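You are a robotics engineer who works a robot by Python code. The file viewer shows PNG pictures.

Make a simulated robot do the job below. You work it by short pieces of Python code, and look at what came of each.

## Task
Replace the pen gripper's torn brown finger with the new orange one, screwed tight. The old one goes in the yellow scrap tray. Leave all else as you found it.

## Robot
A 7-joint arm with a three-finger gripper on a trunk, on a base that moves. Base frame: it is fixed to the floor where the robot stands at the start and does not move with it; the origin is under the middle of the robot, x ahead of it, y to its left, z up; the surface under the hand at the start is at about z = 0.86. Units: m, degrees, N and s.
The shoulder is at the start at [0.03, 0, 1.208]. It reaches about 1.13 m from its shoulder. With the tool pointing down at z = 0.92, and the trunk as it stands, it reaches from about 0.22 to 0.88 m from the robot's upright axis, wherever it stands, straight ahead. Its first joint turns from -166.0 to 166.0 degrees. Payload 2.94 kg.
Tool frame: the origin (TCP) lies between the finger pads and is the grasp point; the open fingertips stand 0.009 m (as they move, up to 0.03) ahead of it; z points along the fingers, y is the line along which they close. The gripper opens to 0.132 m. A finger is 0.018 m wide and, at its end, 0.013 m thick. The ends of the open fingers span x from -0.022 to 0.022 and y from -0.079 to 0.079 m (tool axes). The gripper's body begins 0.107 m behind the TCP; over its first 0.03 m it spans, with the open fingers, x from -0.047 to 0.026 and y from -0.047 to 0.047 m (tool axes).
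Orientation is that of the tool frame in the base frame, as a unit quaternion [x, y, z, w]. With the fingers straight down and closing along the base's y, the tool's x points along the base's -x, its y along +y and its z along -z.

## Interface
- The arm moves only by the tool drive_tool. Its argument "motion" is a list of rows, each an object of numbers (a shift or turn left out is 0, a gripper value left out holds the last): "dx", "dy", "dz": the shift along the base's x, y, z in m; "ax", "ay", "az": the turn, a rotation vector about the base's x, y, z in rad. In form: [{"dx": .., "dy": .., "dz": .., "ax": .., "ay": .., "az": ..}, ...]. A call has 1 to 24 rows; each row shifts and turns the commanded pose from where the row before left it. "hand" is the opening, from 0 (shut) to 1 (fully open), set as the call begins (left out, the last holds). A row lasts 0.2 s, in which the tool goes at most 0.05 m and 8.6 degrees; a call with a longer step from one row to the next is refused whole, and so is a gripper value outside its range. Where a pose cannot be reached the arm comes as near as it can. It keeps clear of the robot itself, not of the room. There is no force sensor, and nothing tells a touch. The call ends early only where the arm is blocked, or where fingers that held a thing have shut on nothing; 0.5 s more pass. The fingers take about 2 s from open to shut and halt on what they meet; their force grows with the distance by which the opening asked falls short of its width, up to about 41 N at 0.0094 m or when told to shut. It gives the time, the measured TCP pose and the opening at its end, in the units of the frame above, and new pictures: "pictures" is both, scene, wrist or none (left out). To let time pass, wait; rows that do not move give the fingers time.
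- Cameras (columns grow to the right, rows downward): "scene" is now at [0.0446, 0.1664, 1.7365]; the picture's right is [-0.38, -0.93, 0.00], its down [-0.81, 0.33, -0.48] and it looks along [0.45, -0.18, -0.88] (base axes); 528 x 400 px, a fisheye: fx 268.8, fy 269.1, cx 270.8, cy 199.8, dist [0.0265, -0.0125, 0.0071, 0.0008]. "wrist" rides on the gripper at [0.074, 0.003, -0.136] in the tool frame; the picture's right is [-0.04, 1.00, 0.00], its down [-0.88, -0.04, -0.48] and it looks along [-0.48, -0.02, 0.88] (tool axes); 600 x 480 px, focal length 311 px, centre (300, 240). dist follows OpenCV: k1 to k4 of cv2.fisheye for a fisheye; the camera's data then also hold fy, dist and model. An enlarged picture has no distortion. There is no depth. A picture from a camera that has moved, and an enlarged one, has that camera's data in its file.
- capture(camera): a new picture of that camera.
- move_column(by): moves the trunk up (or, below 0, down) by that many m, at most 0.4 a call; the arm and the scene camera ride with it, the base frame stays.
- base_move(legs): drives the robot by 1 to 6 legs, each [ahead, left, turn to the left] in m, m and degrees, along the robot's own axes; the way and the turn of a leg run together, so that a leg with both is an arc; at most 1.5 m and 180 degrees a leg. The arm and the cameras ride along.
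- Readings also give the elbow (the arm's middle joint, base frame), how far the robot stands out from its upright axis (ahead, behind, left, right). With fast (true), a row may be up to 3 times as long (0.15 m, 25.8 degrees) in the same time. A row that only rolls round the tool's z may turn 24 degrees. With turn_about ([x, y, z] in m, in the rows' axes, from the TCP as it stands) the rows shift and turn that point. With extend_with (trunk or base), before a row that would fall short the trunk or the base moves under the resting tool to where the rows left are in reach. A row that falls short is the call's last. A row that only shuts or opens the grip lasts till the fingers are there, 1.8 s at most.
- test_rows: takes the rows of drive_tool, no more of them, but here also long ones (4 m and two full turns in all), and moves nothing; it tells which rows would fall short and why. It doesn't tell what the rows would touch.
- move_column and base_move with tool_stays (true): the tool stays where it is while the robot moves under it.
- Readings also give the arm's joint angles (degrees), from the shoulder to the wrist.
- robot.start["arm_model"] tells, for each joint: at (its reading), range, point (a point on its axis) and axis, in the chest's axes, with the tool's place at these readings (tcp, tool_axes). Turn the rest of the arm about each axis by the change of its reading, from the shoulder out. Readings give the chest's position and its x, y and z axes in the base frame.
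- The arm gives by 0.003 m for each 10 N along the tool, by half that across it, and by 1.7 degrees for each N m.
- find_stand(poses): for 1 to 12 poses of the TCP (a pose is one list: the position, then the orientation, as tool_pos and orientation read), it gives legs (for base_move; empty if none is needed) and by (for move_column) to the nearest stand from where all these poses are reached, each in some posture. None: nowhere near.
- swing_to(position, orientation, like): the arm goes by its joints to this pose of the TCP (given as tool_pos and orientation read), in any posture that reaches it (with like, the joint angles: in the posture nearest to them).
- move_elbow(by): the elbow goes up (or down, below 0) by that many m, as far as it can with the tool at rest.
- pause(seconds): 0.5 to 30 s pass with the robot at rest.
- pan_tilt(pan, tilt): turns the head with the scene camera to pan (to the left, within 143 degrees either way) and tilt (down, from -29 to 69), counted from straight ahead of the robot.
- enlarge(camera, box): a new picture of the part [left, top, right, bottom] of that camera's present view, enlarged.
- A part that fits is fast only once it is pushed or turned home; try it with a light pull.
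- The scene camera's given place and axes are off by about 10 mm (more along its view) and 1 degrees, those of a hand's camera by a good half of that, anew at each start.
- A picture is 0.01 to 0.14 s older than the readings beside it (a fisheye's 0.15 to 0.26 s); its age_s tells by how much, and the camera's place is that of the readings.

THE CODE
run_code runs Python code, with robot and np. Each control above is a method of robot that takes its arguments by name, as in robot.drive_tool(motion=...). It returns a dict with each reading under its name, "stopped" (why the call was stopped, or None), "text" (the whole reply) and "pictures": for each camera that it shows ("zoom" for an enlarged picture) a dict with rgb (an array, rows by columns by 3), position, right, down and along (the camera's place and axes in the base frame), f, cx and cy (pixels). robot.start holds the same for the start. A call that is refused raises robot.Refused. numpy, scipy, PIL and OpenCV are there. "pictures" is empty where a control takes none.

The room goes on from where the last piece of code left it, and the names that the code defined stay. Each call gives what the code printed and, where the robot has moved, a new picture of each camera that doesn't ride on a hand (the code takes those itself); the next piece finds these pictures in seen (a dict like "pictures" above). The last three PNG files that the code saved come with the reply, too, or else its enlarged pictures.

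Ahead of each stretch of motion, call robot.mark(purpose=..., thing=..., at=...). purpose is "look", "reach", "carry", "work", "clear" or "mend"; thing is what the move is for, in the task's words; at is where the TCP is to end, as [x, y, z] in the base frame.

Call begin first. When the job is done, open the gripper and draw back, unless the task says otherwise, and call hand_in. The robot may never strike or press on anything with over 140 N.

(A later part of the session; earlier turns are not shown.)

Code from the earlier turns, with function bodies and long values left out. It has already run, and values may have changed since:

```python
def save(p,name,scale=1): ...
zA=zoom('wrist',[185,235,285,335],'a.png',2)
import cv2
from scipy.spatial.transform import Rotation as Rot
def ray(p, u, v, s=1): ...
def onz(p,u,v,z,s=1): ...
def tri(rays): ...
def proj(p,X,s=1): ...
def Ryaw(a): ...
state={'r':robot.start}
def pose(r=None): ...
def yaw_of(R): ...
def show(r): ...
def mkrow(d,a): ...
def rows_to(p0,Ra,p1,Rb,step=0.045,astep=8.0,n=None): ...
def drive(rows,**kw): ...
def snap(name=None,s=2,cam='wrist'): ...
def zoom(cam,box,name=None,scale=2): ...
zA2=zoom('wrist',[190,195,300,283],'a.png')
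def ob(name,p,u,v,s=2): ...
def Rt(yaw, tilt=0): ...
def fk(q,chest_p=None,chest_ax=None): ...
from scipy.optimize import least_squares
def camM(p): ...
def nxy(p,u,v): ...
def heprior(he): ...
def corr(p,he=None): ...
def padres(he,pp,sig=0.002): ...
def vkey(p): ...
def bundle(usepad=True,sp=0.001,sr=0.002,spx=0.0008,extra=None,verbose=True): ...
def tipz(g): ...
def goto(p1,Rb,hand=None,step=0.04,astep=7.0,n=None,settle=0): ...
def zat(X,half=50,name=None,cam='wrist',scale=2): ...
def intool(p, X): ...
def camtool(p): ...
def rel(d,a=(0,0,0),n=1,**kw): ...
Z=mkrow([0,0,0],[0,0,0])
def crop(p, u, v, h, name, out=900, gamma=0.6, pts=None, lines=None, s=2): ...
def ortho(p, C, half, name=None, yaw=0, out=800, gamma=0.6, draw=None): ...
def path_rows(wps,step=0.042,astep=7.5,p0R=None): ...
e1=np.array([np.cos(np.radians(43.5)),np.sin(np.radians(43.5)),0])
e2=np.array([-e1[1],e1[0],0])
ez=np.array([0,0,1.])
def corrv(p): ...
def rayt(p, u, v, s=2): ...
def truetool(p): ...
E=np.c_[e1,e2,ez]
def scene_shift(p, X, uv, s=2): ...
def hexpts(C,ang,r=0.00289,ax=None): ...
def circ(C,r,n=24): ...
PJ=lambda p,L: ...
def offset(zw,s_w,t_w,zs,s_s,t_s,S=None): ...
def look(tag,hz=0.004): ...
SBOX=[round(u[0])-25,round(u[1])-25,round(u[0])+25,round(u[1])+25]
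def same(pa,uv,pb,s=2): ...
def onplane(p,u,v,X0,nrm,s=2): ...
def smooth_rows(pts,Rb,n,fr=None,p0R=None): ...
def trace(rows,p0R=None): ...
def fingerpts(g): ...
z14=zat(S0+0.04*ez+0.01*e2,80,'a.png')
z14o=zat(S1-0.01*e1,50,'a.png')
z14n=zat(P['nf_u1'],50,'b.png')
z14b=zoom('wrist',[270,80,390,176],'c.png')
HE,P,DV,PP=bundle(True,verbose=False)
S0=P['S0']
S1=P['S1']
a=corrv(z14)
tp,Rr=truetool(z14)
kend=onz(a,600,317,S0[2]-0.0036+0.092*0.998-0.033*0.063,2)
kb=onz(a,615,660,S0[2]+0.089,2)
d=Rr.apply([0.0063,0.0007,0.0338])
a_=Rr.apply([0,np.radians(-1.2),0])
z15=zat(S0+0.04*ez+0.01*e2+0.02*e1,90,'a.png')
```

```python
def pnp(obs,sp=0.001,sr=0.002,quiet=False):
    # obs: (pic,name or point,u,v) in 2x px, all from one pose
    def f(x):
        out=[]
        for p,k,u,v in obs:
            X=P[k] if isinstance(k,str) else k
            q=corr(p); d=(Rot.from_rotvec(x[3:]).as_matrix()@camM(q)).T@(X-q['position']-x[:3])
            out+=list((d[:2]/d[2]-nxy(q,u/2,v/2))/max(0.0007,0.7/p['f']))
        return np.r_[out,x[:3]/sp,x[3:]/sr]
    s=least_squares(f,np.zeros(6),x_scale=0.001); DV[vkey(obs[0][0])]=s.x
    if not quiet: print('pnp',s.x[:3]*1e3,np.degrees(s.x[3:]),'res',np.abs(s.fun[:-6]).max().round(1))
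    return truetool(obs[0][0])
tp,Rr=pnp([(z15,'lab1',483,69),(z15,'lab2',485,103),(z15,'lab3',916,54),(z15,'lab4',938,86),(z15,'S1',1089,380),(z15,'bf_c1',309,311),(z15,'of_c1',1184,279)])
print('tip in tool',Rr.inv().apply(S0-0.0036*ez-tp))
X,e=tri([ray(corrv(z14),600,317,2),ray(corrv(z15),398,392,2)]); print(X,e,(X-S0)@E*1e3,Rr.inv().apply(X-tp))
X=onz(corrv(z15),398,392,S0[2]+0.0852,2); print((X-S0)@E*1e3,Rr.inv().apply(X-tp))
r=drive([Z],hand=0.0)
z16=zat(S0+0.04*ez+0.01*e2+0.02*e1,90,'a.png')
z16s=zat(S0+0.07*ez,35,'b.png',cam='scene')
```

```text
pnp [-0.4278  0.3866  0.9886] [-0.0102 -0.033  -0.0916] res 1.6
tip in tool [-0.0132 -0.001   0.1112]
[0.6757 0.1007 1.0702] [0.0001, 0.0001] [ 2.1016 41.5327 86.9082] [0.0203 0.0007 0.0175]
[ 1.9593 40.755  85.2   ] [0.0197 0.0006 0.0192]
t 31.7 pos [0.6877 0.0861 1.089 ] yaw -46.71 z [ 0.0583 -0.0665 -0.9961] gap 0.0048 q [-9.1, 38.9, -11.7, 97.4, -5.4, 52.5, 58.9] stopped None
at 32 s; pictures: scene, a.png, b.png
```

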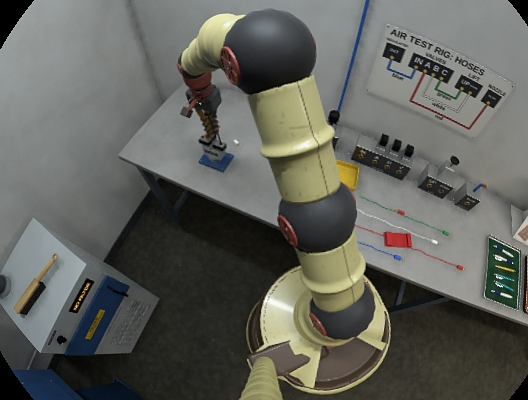

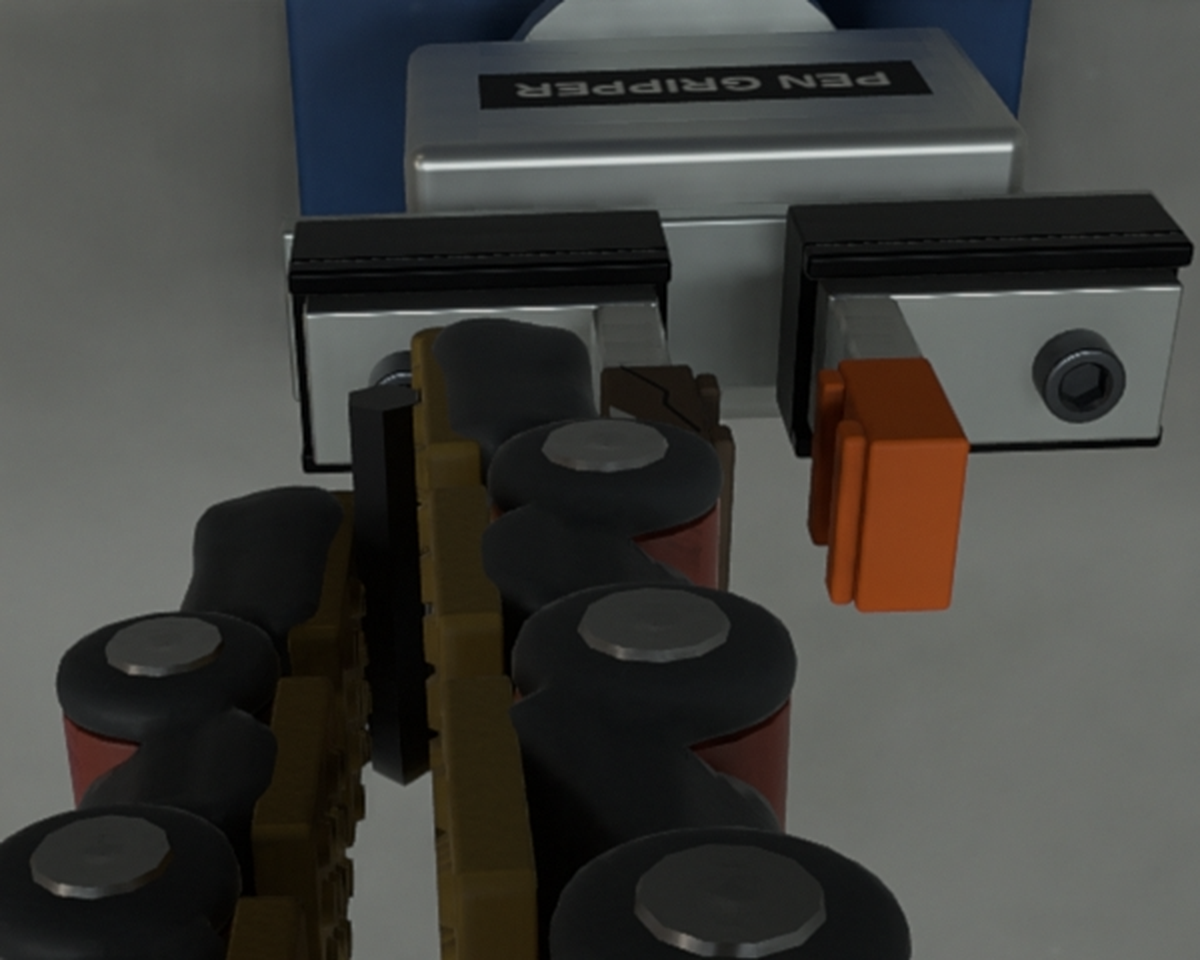

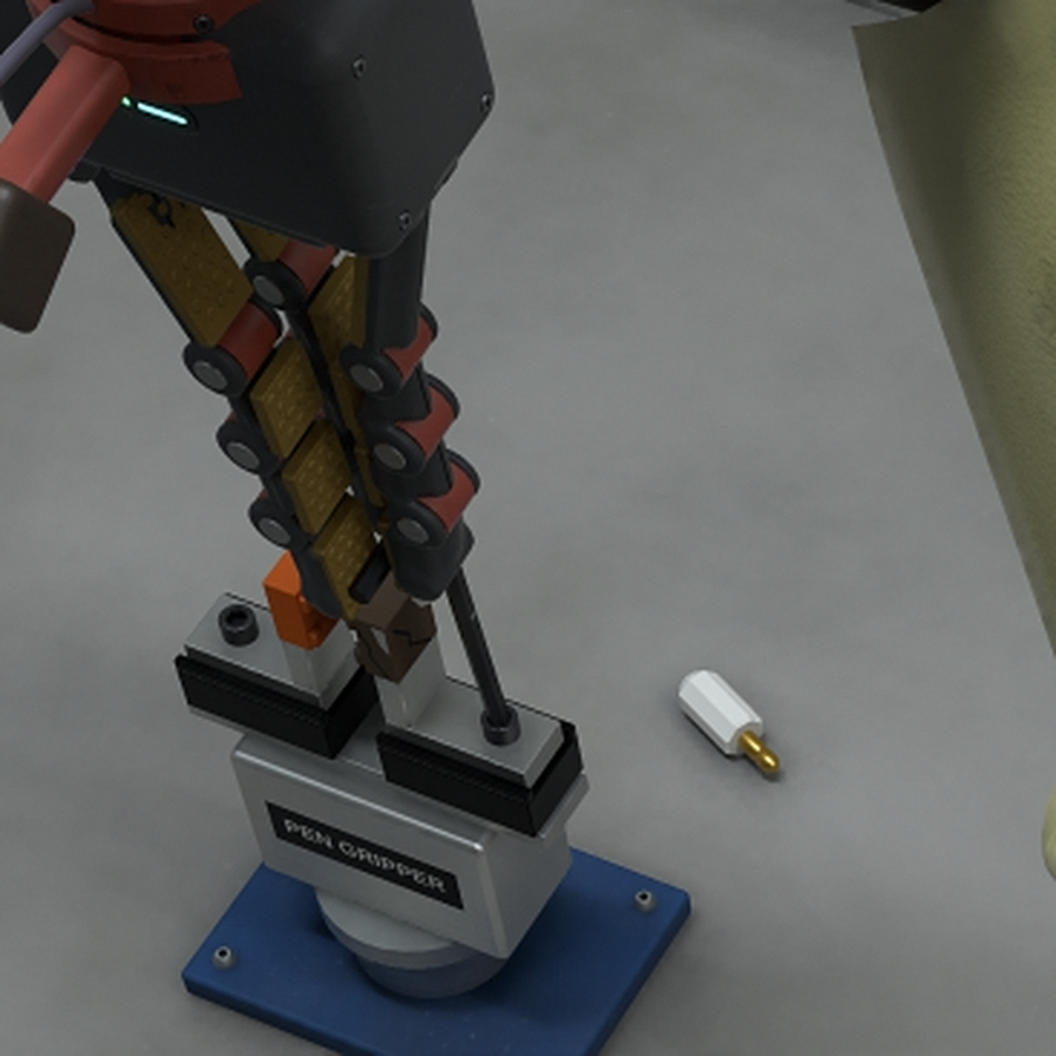

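```python
tp,Rr=pnp([(z16,'lab1',479,75),(z16,'lab2',481,109),(z16,'lab3',912,60),(z16,'lab4',934,92),(z16,'S1',1085,386),(z16,'bf_c1',305,317),(z16,'of_c1',1180,285)])
TIPV=Rr.inv().apply(S0-0.0036*ez-tp); print(TIPV)
def upright_vec(R):
    z=R.apply([0,0,1]); return np.cross(z,[0,0,-1.])
a_=upright_vec(Rr); print(np.degrees(a_))
robot.mark(purpose='work',thing='screw of the brown finger: loosen with the hex key',at=(S0+0.107*ez).tolist())
rows=[mkrow([0,0,-0.0003],a_/2)]*2+[mkrow([0,0,0],[0,0,np.radians(5)])]*6
r=drive(rows,turn_about=Rr.apply(TIPV).tolist())
z17=zat(S0+0.04*ez+0.01*e2+0.02*e1,100,'a.png')
z17s=zat(S0+0.07*ez,35,'b.png',cam='scene')
```

```text
pnp [-0.3259  0.3744  0.8776] [-0.0198 -0.0331 -0.1018] res 1.6
[-0.0132 -0.0006  0.1113]
[3.7768 3.2271 0.    ]
t 33.8 pos [0.6885 0.0728 1.0892] yaw -16.21 z [ 0.0082  0.0009 -1.    ] gap 0.0048 q [-6.2, 39.7, -11.0, 94.8, 0.1, 55.8, 22.3] stopped None
at 34 s; pictures: scene, a.png, b.png
```

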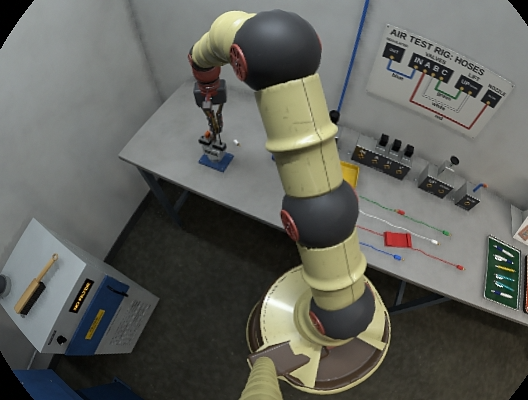

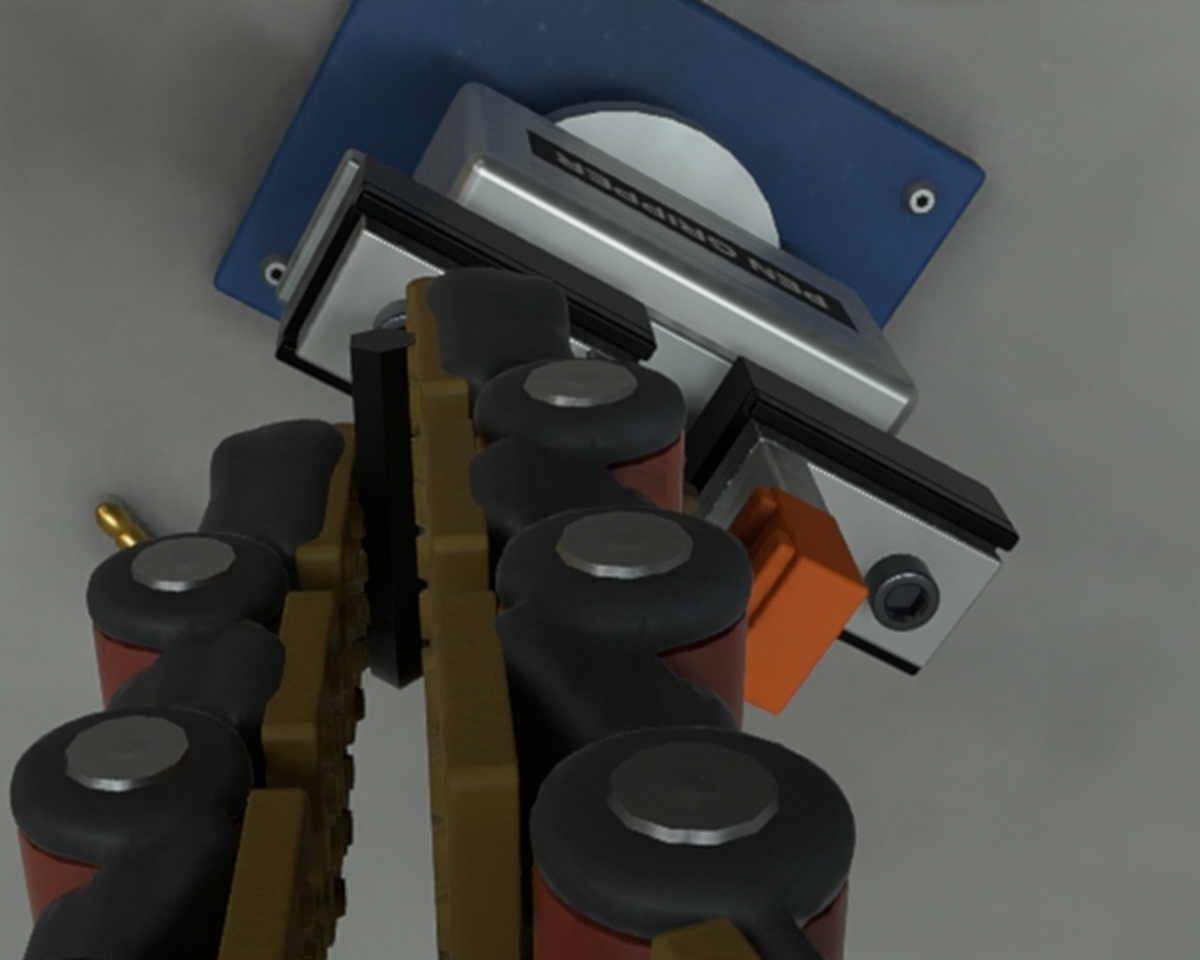

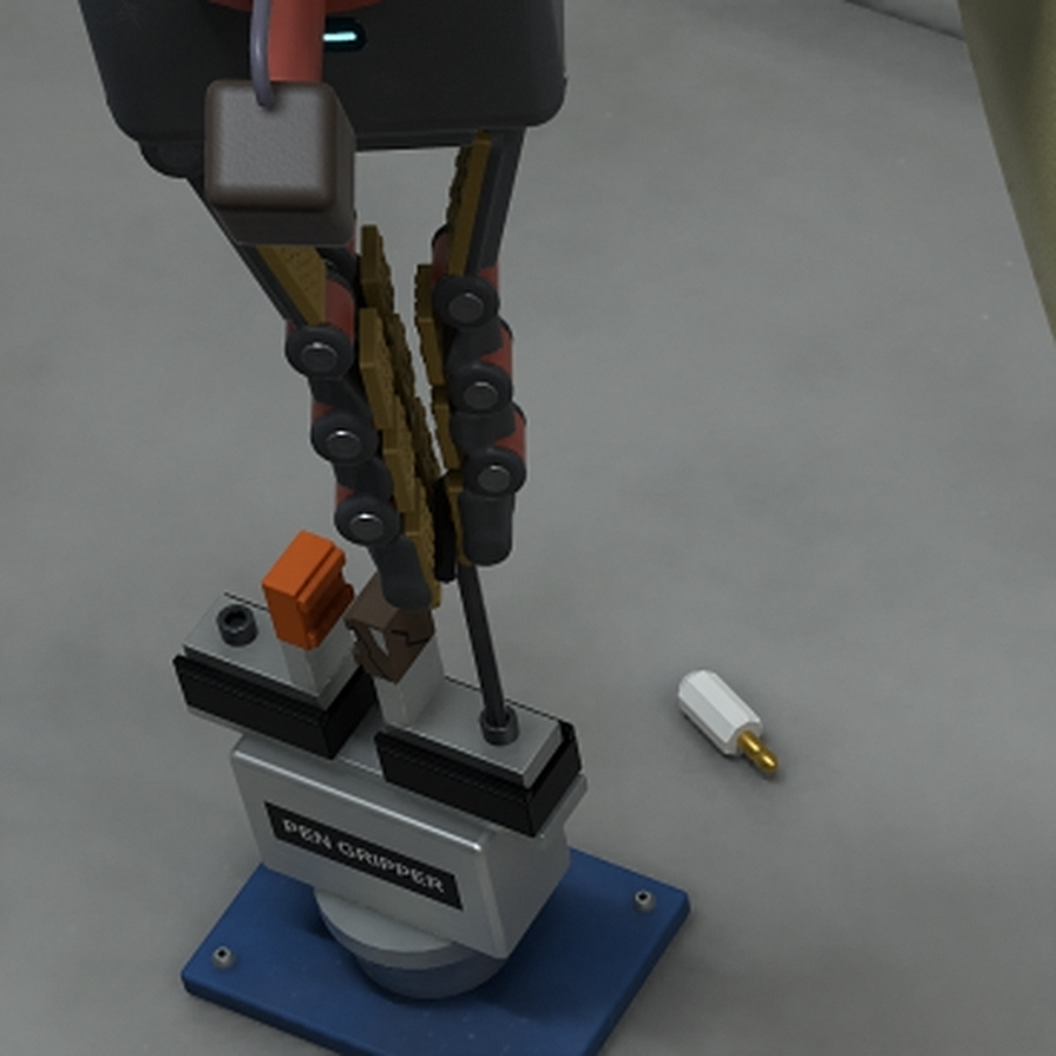

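```python
tp,Rr=pnp([(z17,'boltC',922,201),(z17,'boltB',276,272),(z17,'S1',905,600),(z17,'bf_c1',364,231),(z17,'bf_c2',295,351),(z17,'of_c1',1002,561),(z17,'of_c2',922,669),(z17,'of_t2',779,714)])
print(Rr.inv().apply(S0-0.0036*ez-tp),Rr.apply([0,0,1]))
def sc_head(name=None,C=None):
    z=zoom('scene',SBOX)
    if name: crop(z,455,560,60,name)
    return z
h0=sc_head('c.png')
def turn(deg,rise,tipv,Rr,up=None,astep=8.3):
    n=int(np.ceil(abs(deg)/astep)); rows=[]
    for i in range(n):
        a=np.array([0,0,np.radians(deg)/n]); rows.append(mkrow([0,0,rise/n],a))
    if up is not None: rows=[mkrow([0,0,0],up)]+rows
    R=Rr
    while rows:
        part=rows[:24]; rows=rows[24:]
        r=drive(part,turn_about=R.apply(tipv).tolist())
        R=trace(part,(np.zeros(3),R))[-1][1]
        if r['stopped']: break
    return r
r=turn(191,0.0004,TIPV,Rr)
print(r['text'])
z18=zat(S0+0.04*ez+0.02*e1,100,'a.png')
h1=sc_head('b.png')
```

```text
pnp [ 0.1819 -0.8028  0.3171] [ 0.0211 -0.0033 -0.0598] res 1.5
[-0.0131 -0.      0.1111] [ 0.0043  0.0013 -1.    ]
t 39.0 pos [0.7164 0.0659 1.0905] yaw 174.73 z [-0.0021 -0.0019 -1.    ] gap 0.0048 q [-5.4, 40.7, -6.5, 86.5, 0.0, 59.1, -169.3] stopped None
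time: 39.0
tool_pos: [0.7164, 0.0659, 1.0905]
orientation: [0.999, -0.046, -0.001, 0.001]
finger_gap: 0.0048
joint angles: [-5.4, 40.7, -6.5, 86.5, 0.0, 59.1, -169.3]
elbow: [0.3336, 0.0267, 1.5375]
joints allow a turn about the tool's z of: [340.0, 0.0]
trunk travel left (down, up): [-0.272, 0.268]
robot x, y, heading: [0.0005, -0.0001, -0.2]
stands out: [0.813, 0.296, 0.276, 0.27]
chest position: [0.0079, 0.001, 1.2071]
chest axes: [[1.0, 0.0, -0.0057], [0.0, 1.0, -0.0013], [0.0057, 0.0013, 1.0]]
head pan, tilt: [-22.1, 61.0]
at 39 s; pictures: scene, c.png, a.png, b.png
```

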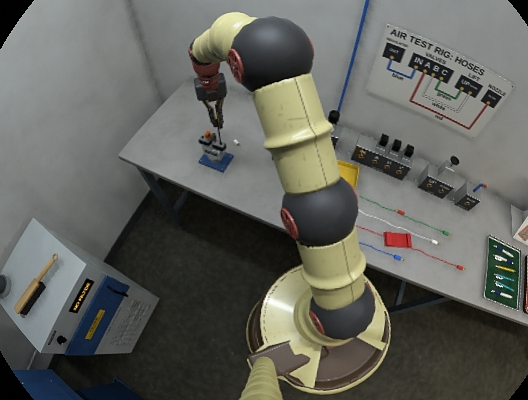

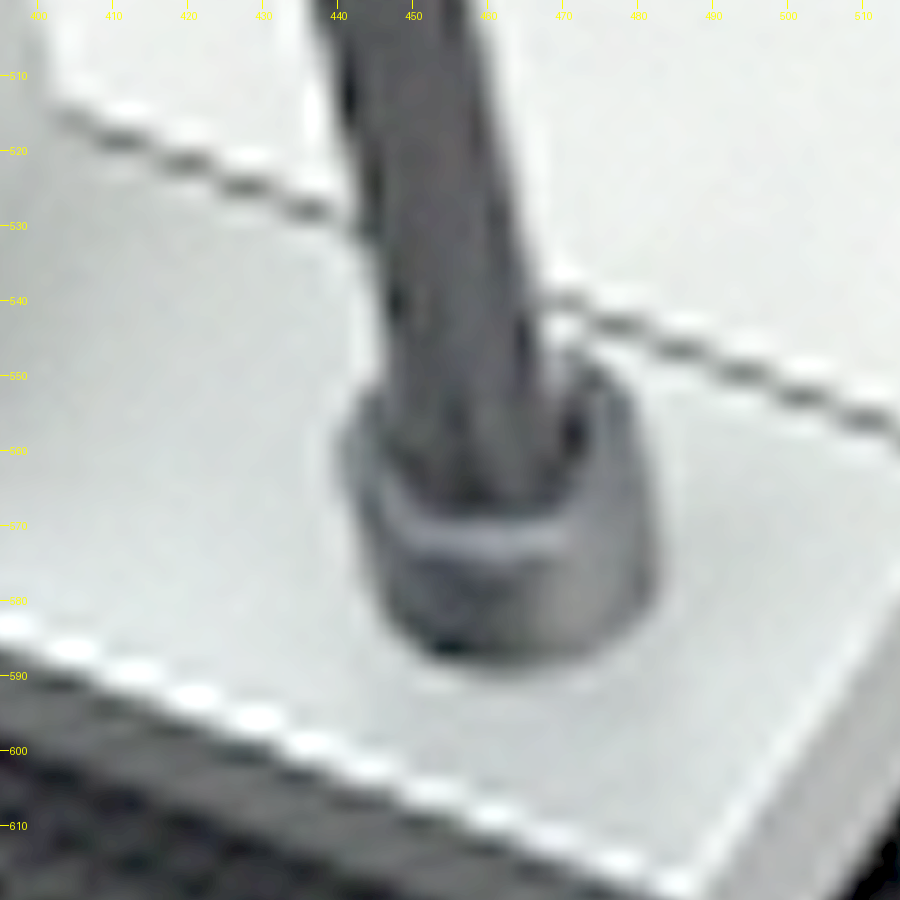

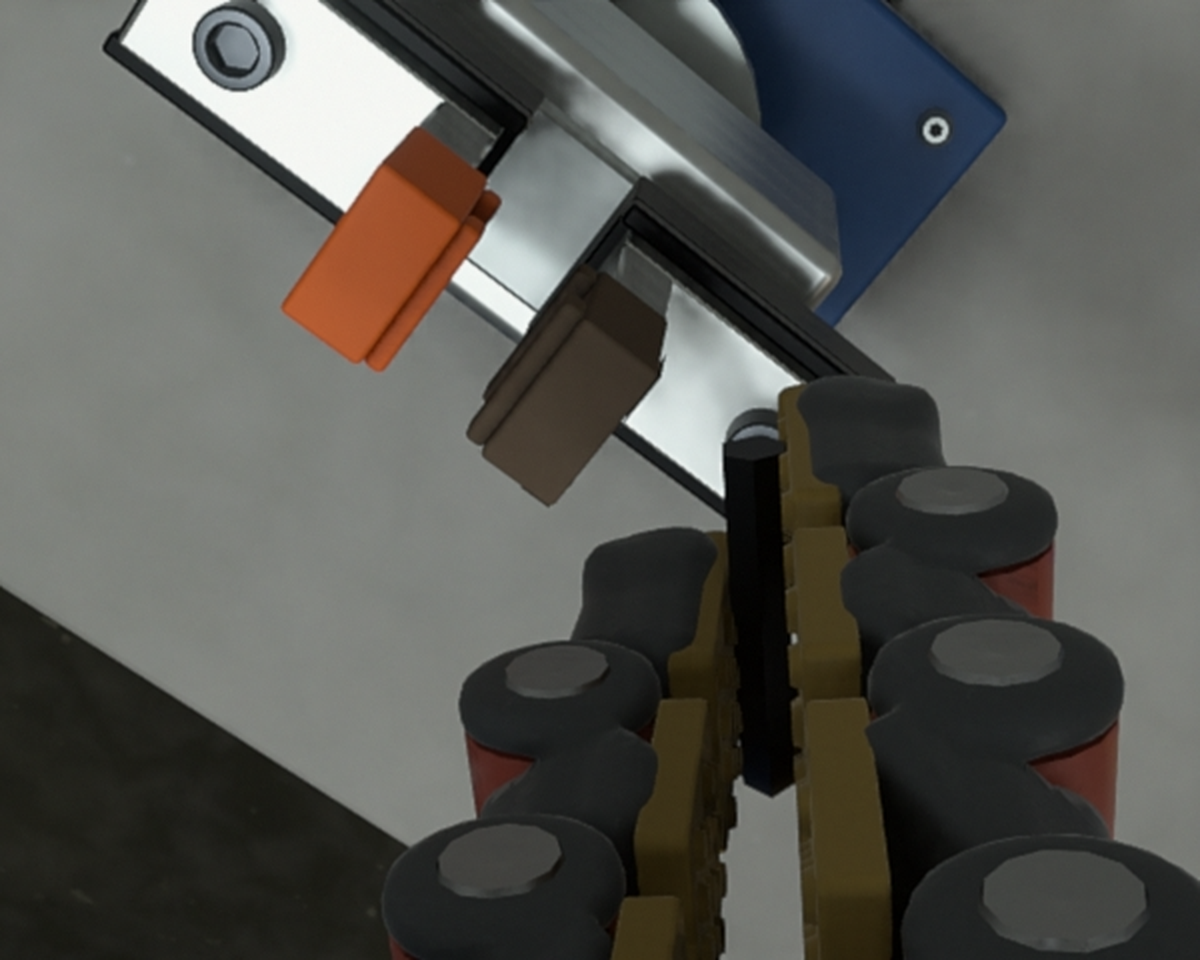

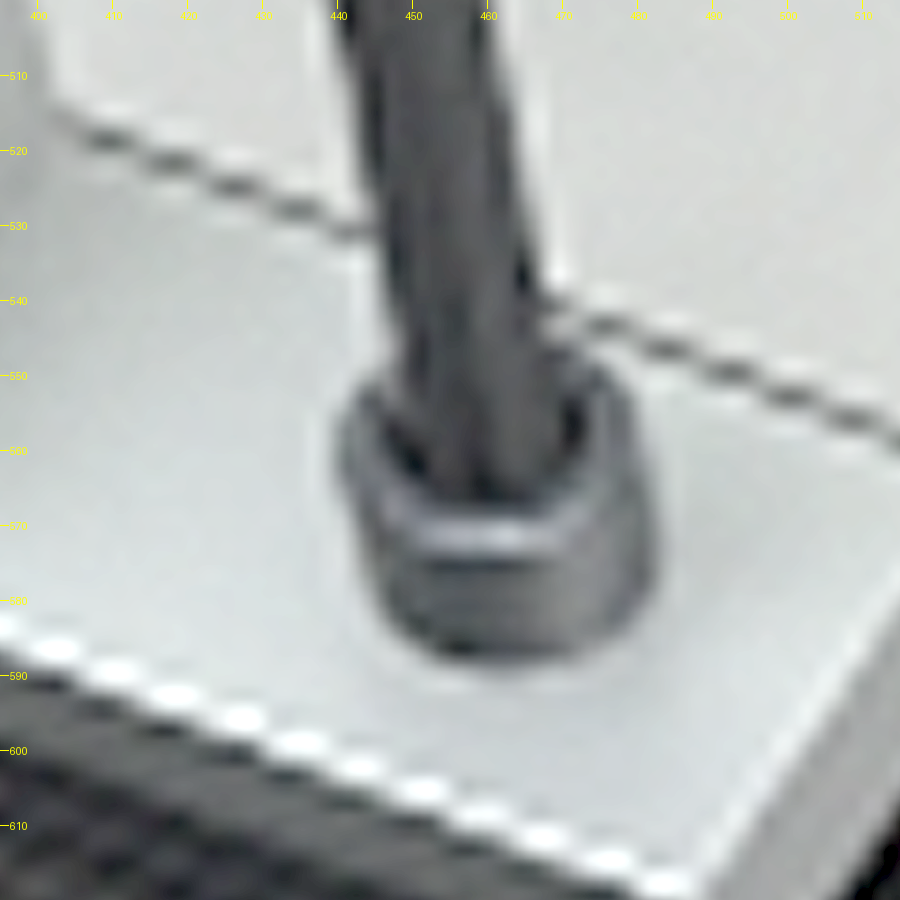

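```python
tp,Rr=pnp([(z18,'boltB',935,130),(z18,'S1',233,49),(z18,'of_t1',281,308),(z18,'of_t2',383,165),(z18,'bf_t1',550,507),(z18,'bf_t2',660,371),(z18,'of_c1',119,41)])
print(Rr.inv().apply(S0-0.003*ez-tp),Rr.apply([0,0,1]))
TOT=221
def rewind(deg,tipv,Rr,lift=0.0065,n=16):
    rows=[mkrow([0,0,lift/2],[0,0,np.radians(np.sign(deg)*2)])]*2+[Z]
    rest=deg-np.sign(deg)*4
    w=np.ones(n); w[0]=w[-1]=0.5; w=w/w.sum()
    rows+=[mkrow([0,0,0],[0,0,np.radians(rest*x)]) for x in w]
    return drive(rows,turn_about=Rr.apply(tipv).tolist(),fast=True)
r=rewind(-305,TIPV,Rr)
z19=zat(S0+0.02*ez+0.02*e1,110,'a.png')
h2=sc_head('b.png')
```

```text
pnp [0.6797 1.5875 0.202 ] [-0.1491  0.1884 -0.0591] res 5.2
[-0.0134 -0.0025  0.1111] [-0.0048 -0.003  -1.    ]
t 43.3 pos [0.7115 0.0775 1.0953] yaw -130.20 z [-0.0011 -0.0071 -1.    ] gap 0.0048 q [-6.6, 36.6, 0.3, 83.4, -0.3, 59.4, 137.0] stopped None
at 43 s; pictures: scene, a.png, b.png
```

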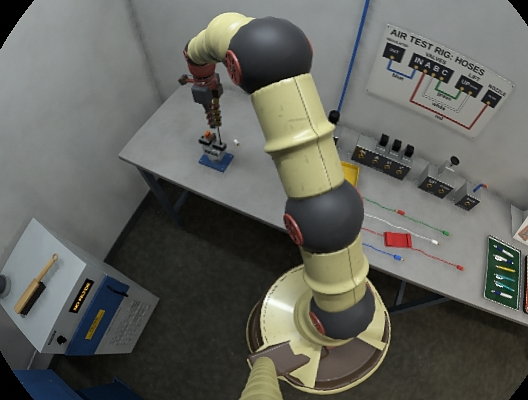

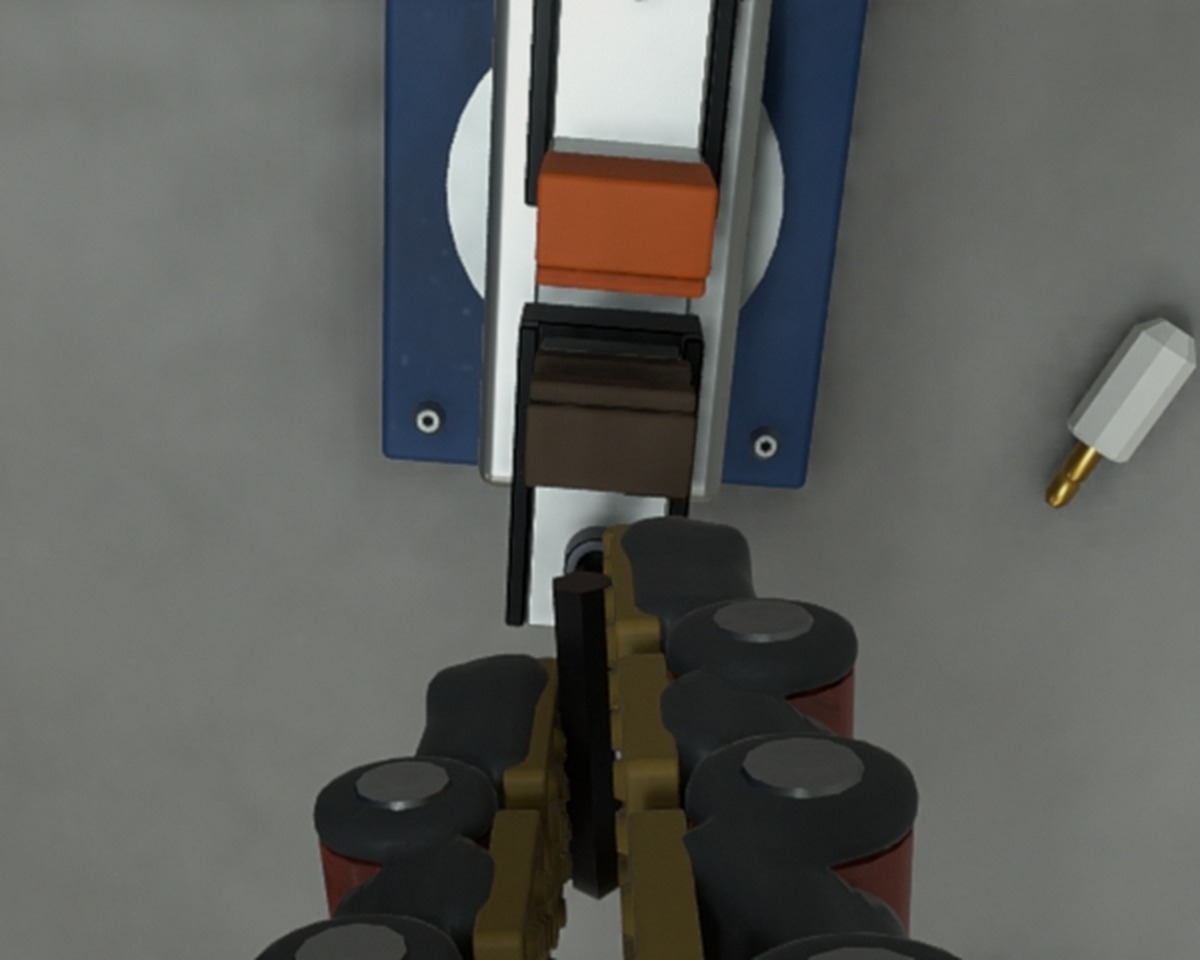

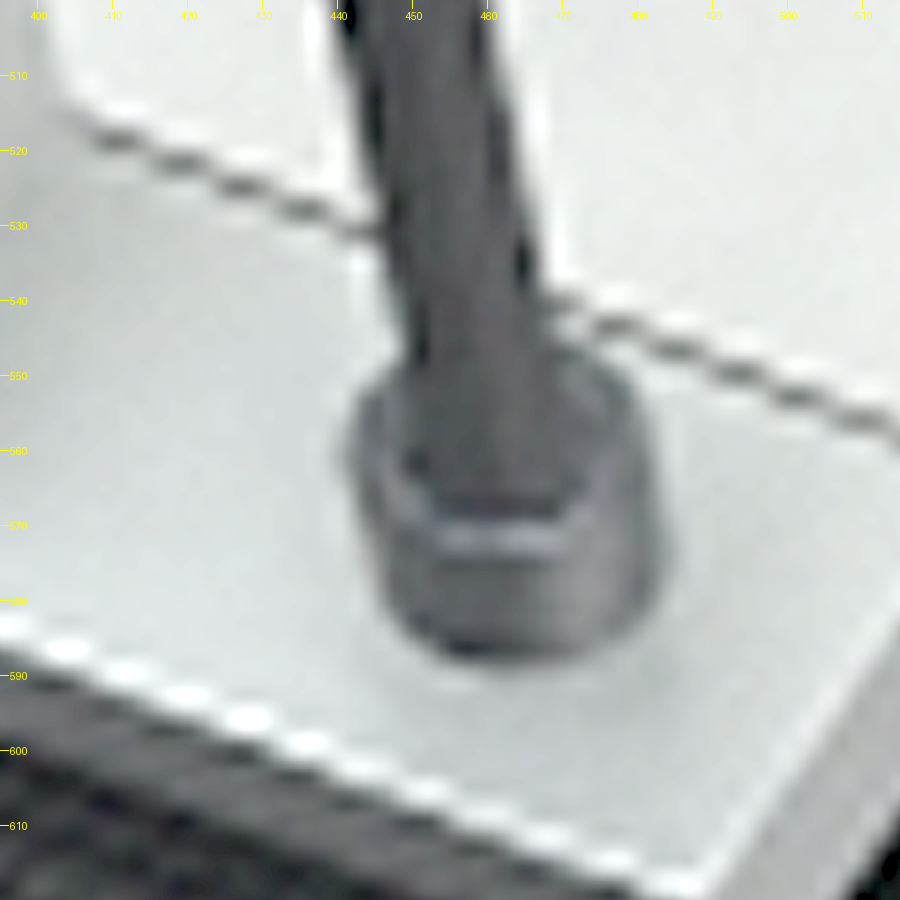

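```python
for o in [(z15,'lab1',483,69),(z15,'lab2',485,103),(z15,'lab3',916,54),(z15,'lab4',938,86),(z15,'S1',1089,380),(z15,'bf_c1',309,311),(z15,'of_c1',1184,279),
 (z17,'boltC',922,201),(z17,'boltB',276,272),(z17,'S1',905,600),(z17,'of_c1',1002,561),(z17,'of_c2',922,669),(z17,'of_t2',779,714),
 (z18,'boltB',935,130),(z18,'S1',233,49),(z18,'of_t1',281,308),(z18,'of_t2',383,165),(z18,'of_c1',119,41),
 (z19,'boltA',427.5,421),(z19,'boltB',765,446),(z19,'of_t1',538,175),(z19,'of_t2',717,186)]:
    ob(o[1],o[0],o[2],o[3])
HE,P,DV,PP=bundle(True,verbose=True); S0=P['S0']; S1=P['S1']
for z,h in ((z15,0),(z17,0),(z18,0.0006),(z19,0.0006)):
    tp,Rr=truetool(z); print(Rr.inv().apply(S0+(h-0.0036)*ez-tp)*1e3, tp)
z19b=zat(S0,50,'a.png'); z19o=zat(S1,60,'b.png')
```

```text
HE mm [-2.198   2.3711 10.4066] deg [ 0.003   0.7583 -0.1186] f -0.00014969501993817902 sd [0.5573 0.193  0.8865 1.7712 1.1984 1.0268 2.3764] cost 66.59920538899513 231
 view [ 0.1382 -0.4467  1.0459] [ 0.8809  0.4342 -0.0949] [ 0.02   -0.0307  0.009 ]
 view [ 0.1443 -0.443   1.0746] [-0.4857  0.3872 -0.1807] [ 0.0161  0.012  -0.0228]
 view [ 0.1498 -0.4163  1.194 ] [-0.0936 -0.9345 -0.0773] [-0.0745  0.0082 -0.0306]
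 view [ 0.4141 -0.136   1.3132] [-0.652   0.1043  0.4034] [-0.0213  0.0918  0.0504]
 view [0.4853 0.1907 1.3142] [-0.2262 -0.9899  0.6827] [-0.021  -0.0505  0.0209]
 view [ 0.575  -0.0518  1.0492] [-0.4696 -0.4137 -0.0061] [-0.0291 -0.0155  0.001 ]
 view [ 0.5753 -0.0419  1.0131] [ 0.9089 -0.3404 -0.6979] [-0.0205  0.0326 -0.0192]
 view [ 0.5795 -0.0447  0.9923] [-0.2443  0.6638  0.292 ] [ 0.0174 -0.0171  0.0169]
 view [ 0.5795 -0.0433  0.9999] [0.2294 0.3078 0.1388] [0.0084 0.0035 0.0148]
 view [0.6187 0.0968 1.2259] [ 0.3614 -0.9618  0.1014] [-0.0021 -0.0001 -0.0076]
 view [0.6324 0.1508 1.2172] [-0.3844  0.2868  0.7922] [ 0.0015 -0.0228 -0.0557]
 view [0.6363 0.1436 1.2544] [ 0.3914 -0.0184 -0.9342] [ 0.0105 -0.0136 -0.0687]
 view [0.7627 0.1328 1.2317] [-0.6947  0.2577 -0.6754] [ 0.0238 -0.0044 -0.0342]
 view [0.7898 0.0548 1.2265] [0.4784 1.2169 0.256 ] [-0.0262  0.052   0.0043]
  boltA [0.6717 0.0878 0.8722] 0.3
  boltB [0.7196 0.0368 0.8723] 0.3
  nf_c1 [ 0.5919 -0.1872  0.8714] 0.2
  nf_c2 [ 0.6001 -0.2045  0.8717] 0.2
  nf_hole [ 0.6067 -0.1911  0.8717] 0.2
  nf_t1 [ 0.6224 -0.1727  0.9106] 0.4
  nf_t2 [ 0.6308 -0.1906  0.9113] 0.2
  nf_t3 [ 0.6397 -0.1866  0.9107] 0.2
  nf_u1 [ 0.6228 -0.1728  0.8722] 0.5
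  nf_u2 [ 0.6296 -0.1697  0.8715] 0.5
  nf_s1 [ 0.6226 -0.1727  0.8903] 0.3
  r_a [ 0.1492 -0.3518  0.8736] 0.2
  r_b [ 0.1943 -0.3761  0.874 ] 0.5
  r_c [ 0.1853 -0.3928  0.8737] 0.5
  rb_a [ 0.1493 -0.3473  0.8626] 0.3
  rb_b [ 0.1979 -0.3735  0.8633] 0.0
  k_s [ 0.1524 -0.362   0.879 ] 0.1
  wh [ 0.4189 -0.2247  0.8674] 0.4
  rh [ 0.4069 -0.1536  0.8666] 0.2
  k_t [ 0.1372 -0.4602  0.881 ] 0.4
  rB1 [ 0.1527 -0.4539  0.8742] 0.6
  rB2 [ 0.1073 -0.4297  0.8736] 0.2
  rb_c [ 0.1448 -0.4722  0.8652] 0.2
  rb_d [ 0.096  -0.4464  0.8628] 0.1
  bf_t1 [0.7122 0.0918 1.0161] 0.8
  bf_t2 [0.726  0.0771 1.0158] 0.1
  bf_s1 [0.7123 0.0917 0.9957] 1.0
  bf_u1 [0.7125 0.0915 0.9778] 1.1
  bf_u2 [0.7258 0.0773 0.9777] 1.0
  bf_c1 [0.6877 0.0682 0.9773] 1.0
  bf_c2 [0.7008 0.0541 0.9773] 0.9
  S0 [0.703  0.0692 0.9833] 0.4
  bf_s2 [0.7258 0.077  0.9957] 0.4
  bf_w [0.7213 0.0797 1.0098] 0.1
  boltC [0.745  0.1564 0.8714] 0.5
  lab1 [0.6965 0.0909 0.9191] 0.2
  lab2 [0.6964 0.091  0.9349] 0.3
  lab3 [0.7399 0.1321 0.9198] 0.3
  lab4 [0.7401 0.1321 0.9345] 0.5
  S1 [0.7615 0.124  0.9825] 0.5
  of_c1 [0.7634 0.1392 0.9763] 1.1
  of_c2 [0.7773 0.1248 0.9763] 0.7
  of_t1 [0.7385 0.1162 1.016 ] 1.0
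  of_t2 [0.7523 0.1017 1.0161] 1.4
[-13.3202  -0.8738 111.0929] [0.6882 0.0867 1.0892]
[-13.0529   0.1602 110.9746] [0.6899 0.0725 1.0906]
[-13.5942  -2.3943 110.996 ] [0.7165 0.0656 1.0912]
[-12.0391  -1.2619 115.3637] [0.7118 0.078  1.0956]
at 43 s; pictures: a.png, b.png
```

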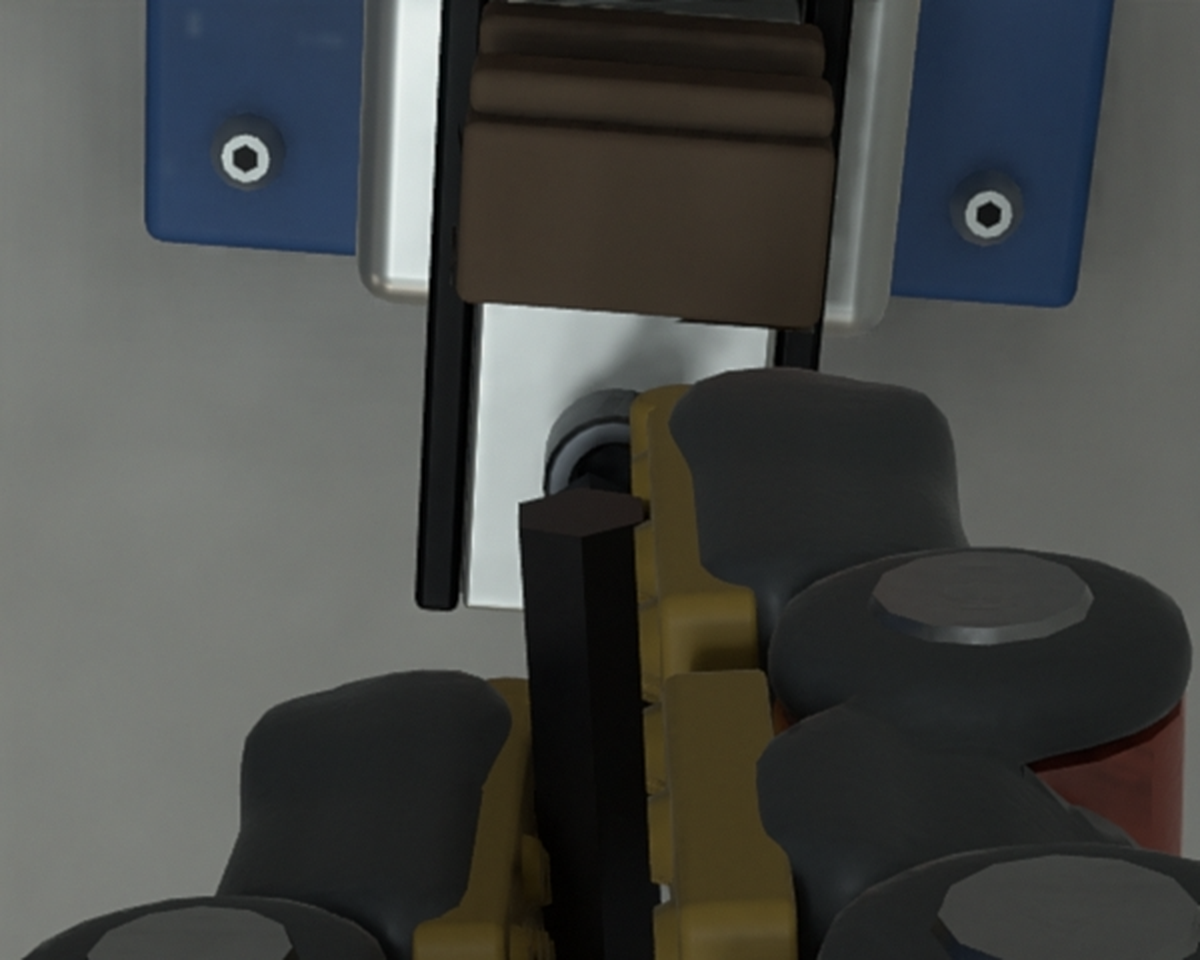

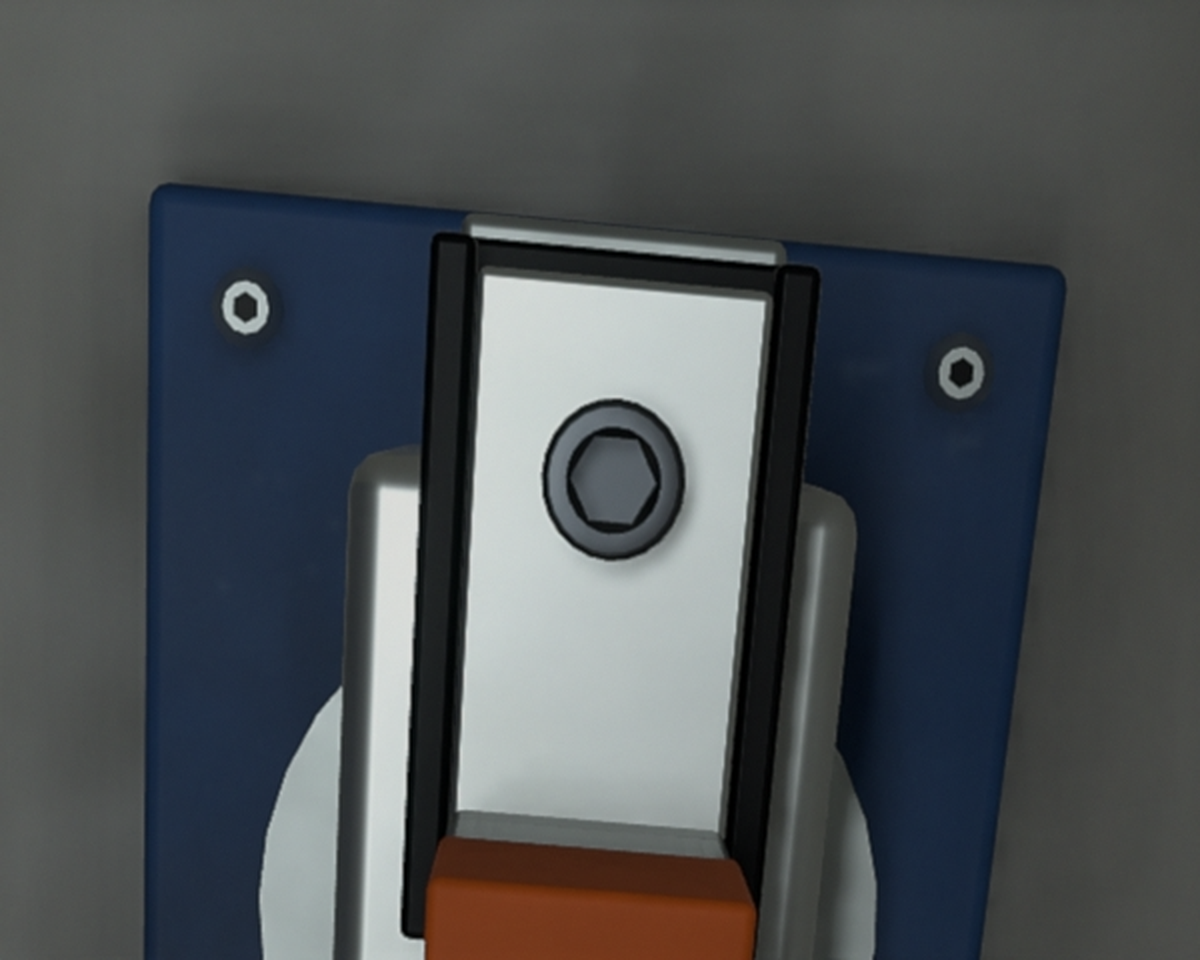

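```python
ob('boltC',z19o,245.5,307);ob('S1',z19o,613.5,479.5)
P['boltD']=onz(corrv(z19o),961.5,373,P['boltC'][2],2)
def find_bolt(z,X):
    u=proj(corr(z),X); g=z['rgb'].astype(float); H,W=g.shape[:2]
    dist=(X-z['position'])@z['along']; rp=z['f']*0.0026/dist
    h=int(rp*3.2); x0,y0=int(u[0])-h,int(u[1])-h
    if x0<0 or y0<0 or x0+2*h>W or y0+2*h>H: return None
    sub=g[y0:y0+2*h,x0:x0+2*h,0].astype(np.float32)
    k=int(rp*1.35); yy,xx=np.mgrid[-k:k+1,-k:k+1]; rr=np.hypot(xx,yy)
    T=cv2.GaussianBlur(((rr<rp)&(rr>0.53*rp)).astype(np.float32),(0,0),0.8)
    m=cv2.matchTemplate(sub,T,cv2.TM_CCOEFF_NORMED); _,mx,_,(i,j)=cv2.minMaxLoc(m)
    if mx<0.75 or i in(0,m.shape[1]-1) or j in (0,m.shape[0]-1): return None
    dx=(m[j,i-1]-m[j,i+1])/(2*(m[j,i-1]-2*m[j,i]+m[j,i+1])); dy=(m[j-1,i]-m[j+1,i])/(2*(m[j-1,i]-2*m[j,i]+m[j+1,i]))
    return 2*(x0+i+dx+k+0.5),2*(y0+j+dy+k+0.5),mx
def locate(extra=(),quiet=False):
    obs=list(extra)
    for k in ('boltA','boltB','boltC','boltD'):
        z=zat(P[k],50); f=find_bolt(z,P[k])
        if f: obs.append((z,k,f[0],f[1]))
    if not quiet: print([(o[1],round(o[2],1),round(o[3],1)) for o in obs if isinstance(o[1],str)])
    state['obs']=obs
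    if not obs: return camtool(z)
    return pnp(obs,sr=0.001,quiet=quiet)
tp,Rr=locate(); print(Rr.inv().apply(S0+(0.0006-0.0036)*ez-tp)*1e3)
d=Rr.apply([0.0015,0.0010,0])
r=drive([mkrow(d,[0,0,0]),Z,mkrow(-0.0025*ez,[0,0,0]),mkrow(-0.0022*ez,[0,0,0])])
tp,Rr=locate(); print(Rr.inv().apply(S0+(0.0006-0.0036)*ez-tp)*1e3)
z20=zat(S0,50,'a.png'); h3=sc_head('b.png')
```

```text
[('boltA', np.float32(605.2), np.float32(483.1)), ('boltB', np.float32(617.2), np.float32(479.4)), ('boltC', np.float32(606.6), np.float32(476.8)), ('boltD', np.float32(613.9), np.float32(471.6))]
pnp [-0.4981  0.4744 -0.6289] [ 0.0115  0.009  -0.0386] res 1.0
[-12.2526  -1.2555 115.4385]
t 44.4 pos [0.7139 0.0796 1.0944] yaw -130.35 z [-0.0029 -0.008  -1.    ] gap 0.0048 q [-6.8, 37.2, 0.2, 82.7, -0.5, 59.7, 137.3] stopped None
[('boltA', np.float32(609.8), np.float32(483.0)), ('boltB', np.float32(609.5), np.float32(477.2)), ('boltC', np.float32(607.9), np.float32(492.6)), ('boltD', np.float32(603.8), np.float32(485.5))]
pnp [-0.2581  0.6564  0.0246] [ 0.0125  0.0057 -0.0479] res 1.2
[-14.3367  -1.8334 114.2637]
at 44 s; pictures: scene, a.png, b.png
```

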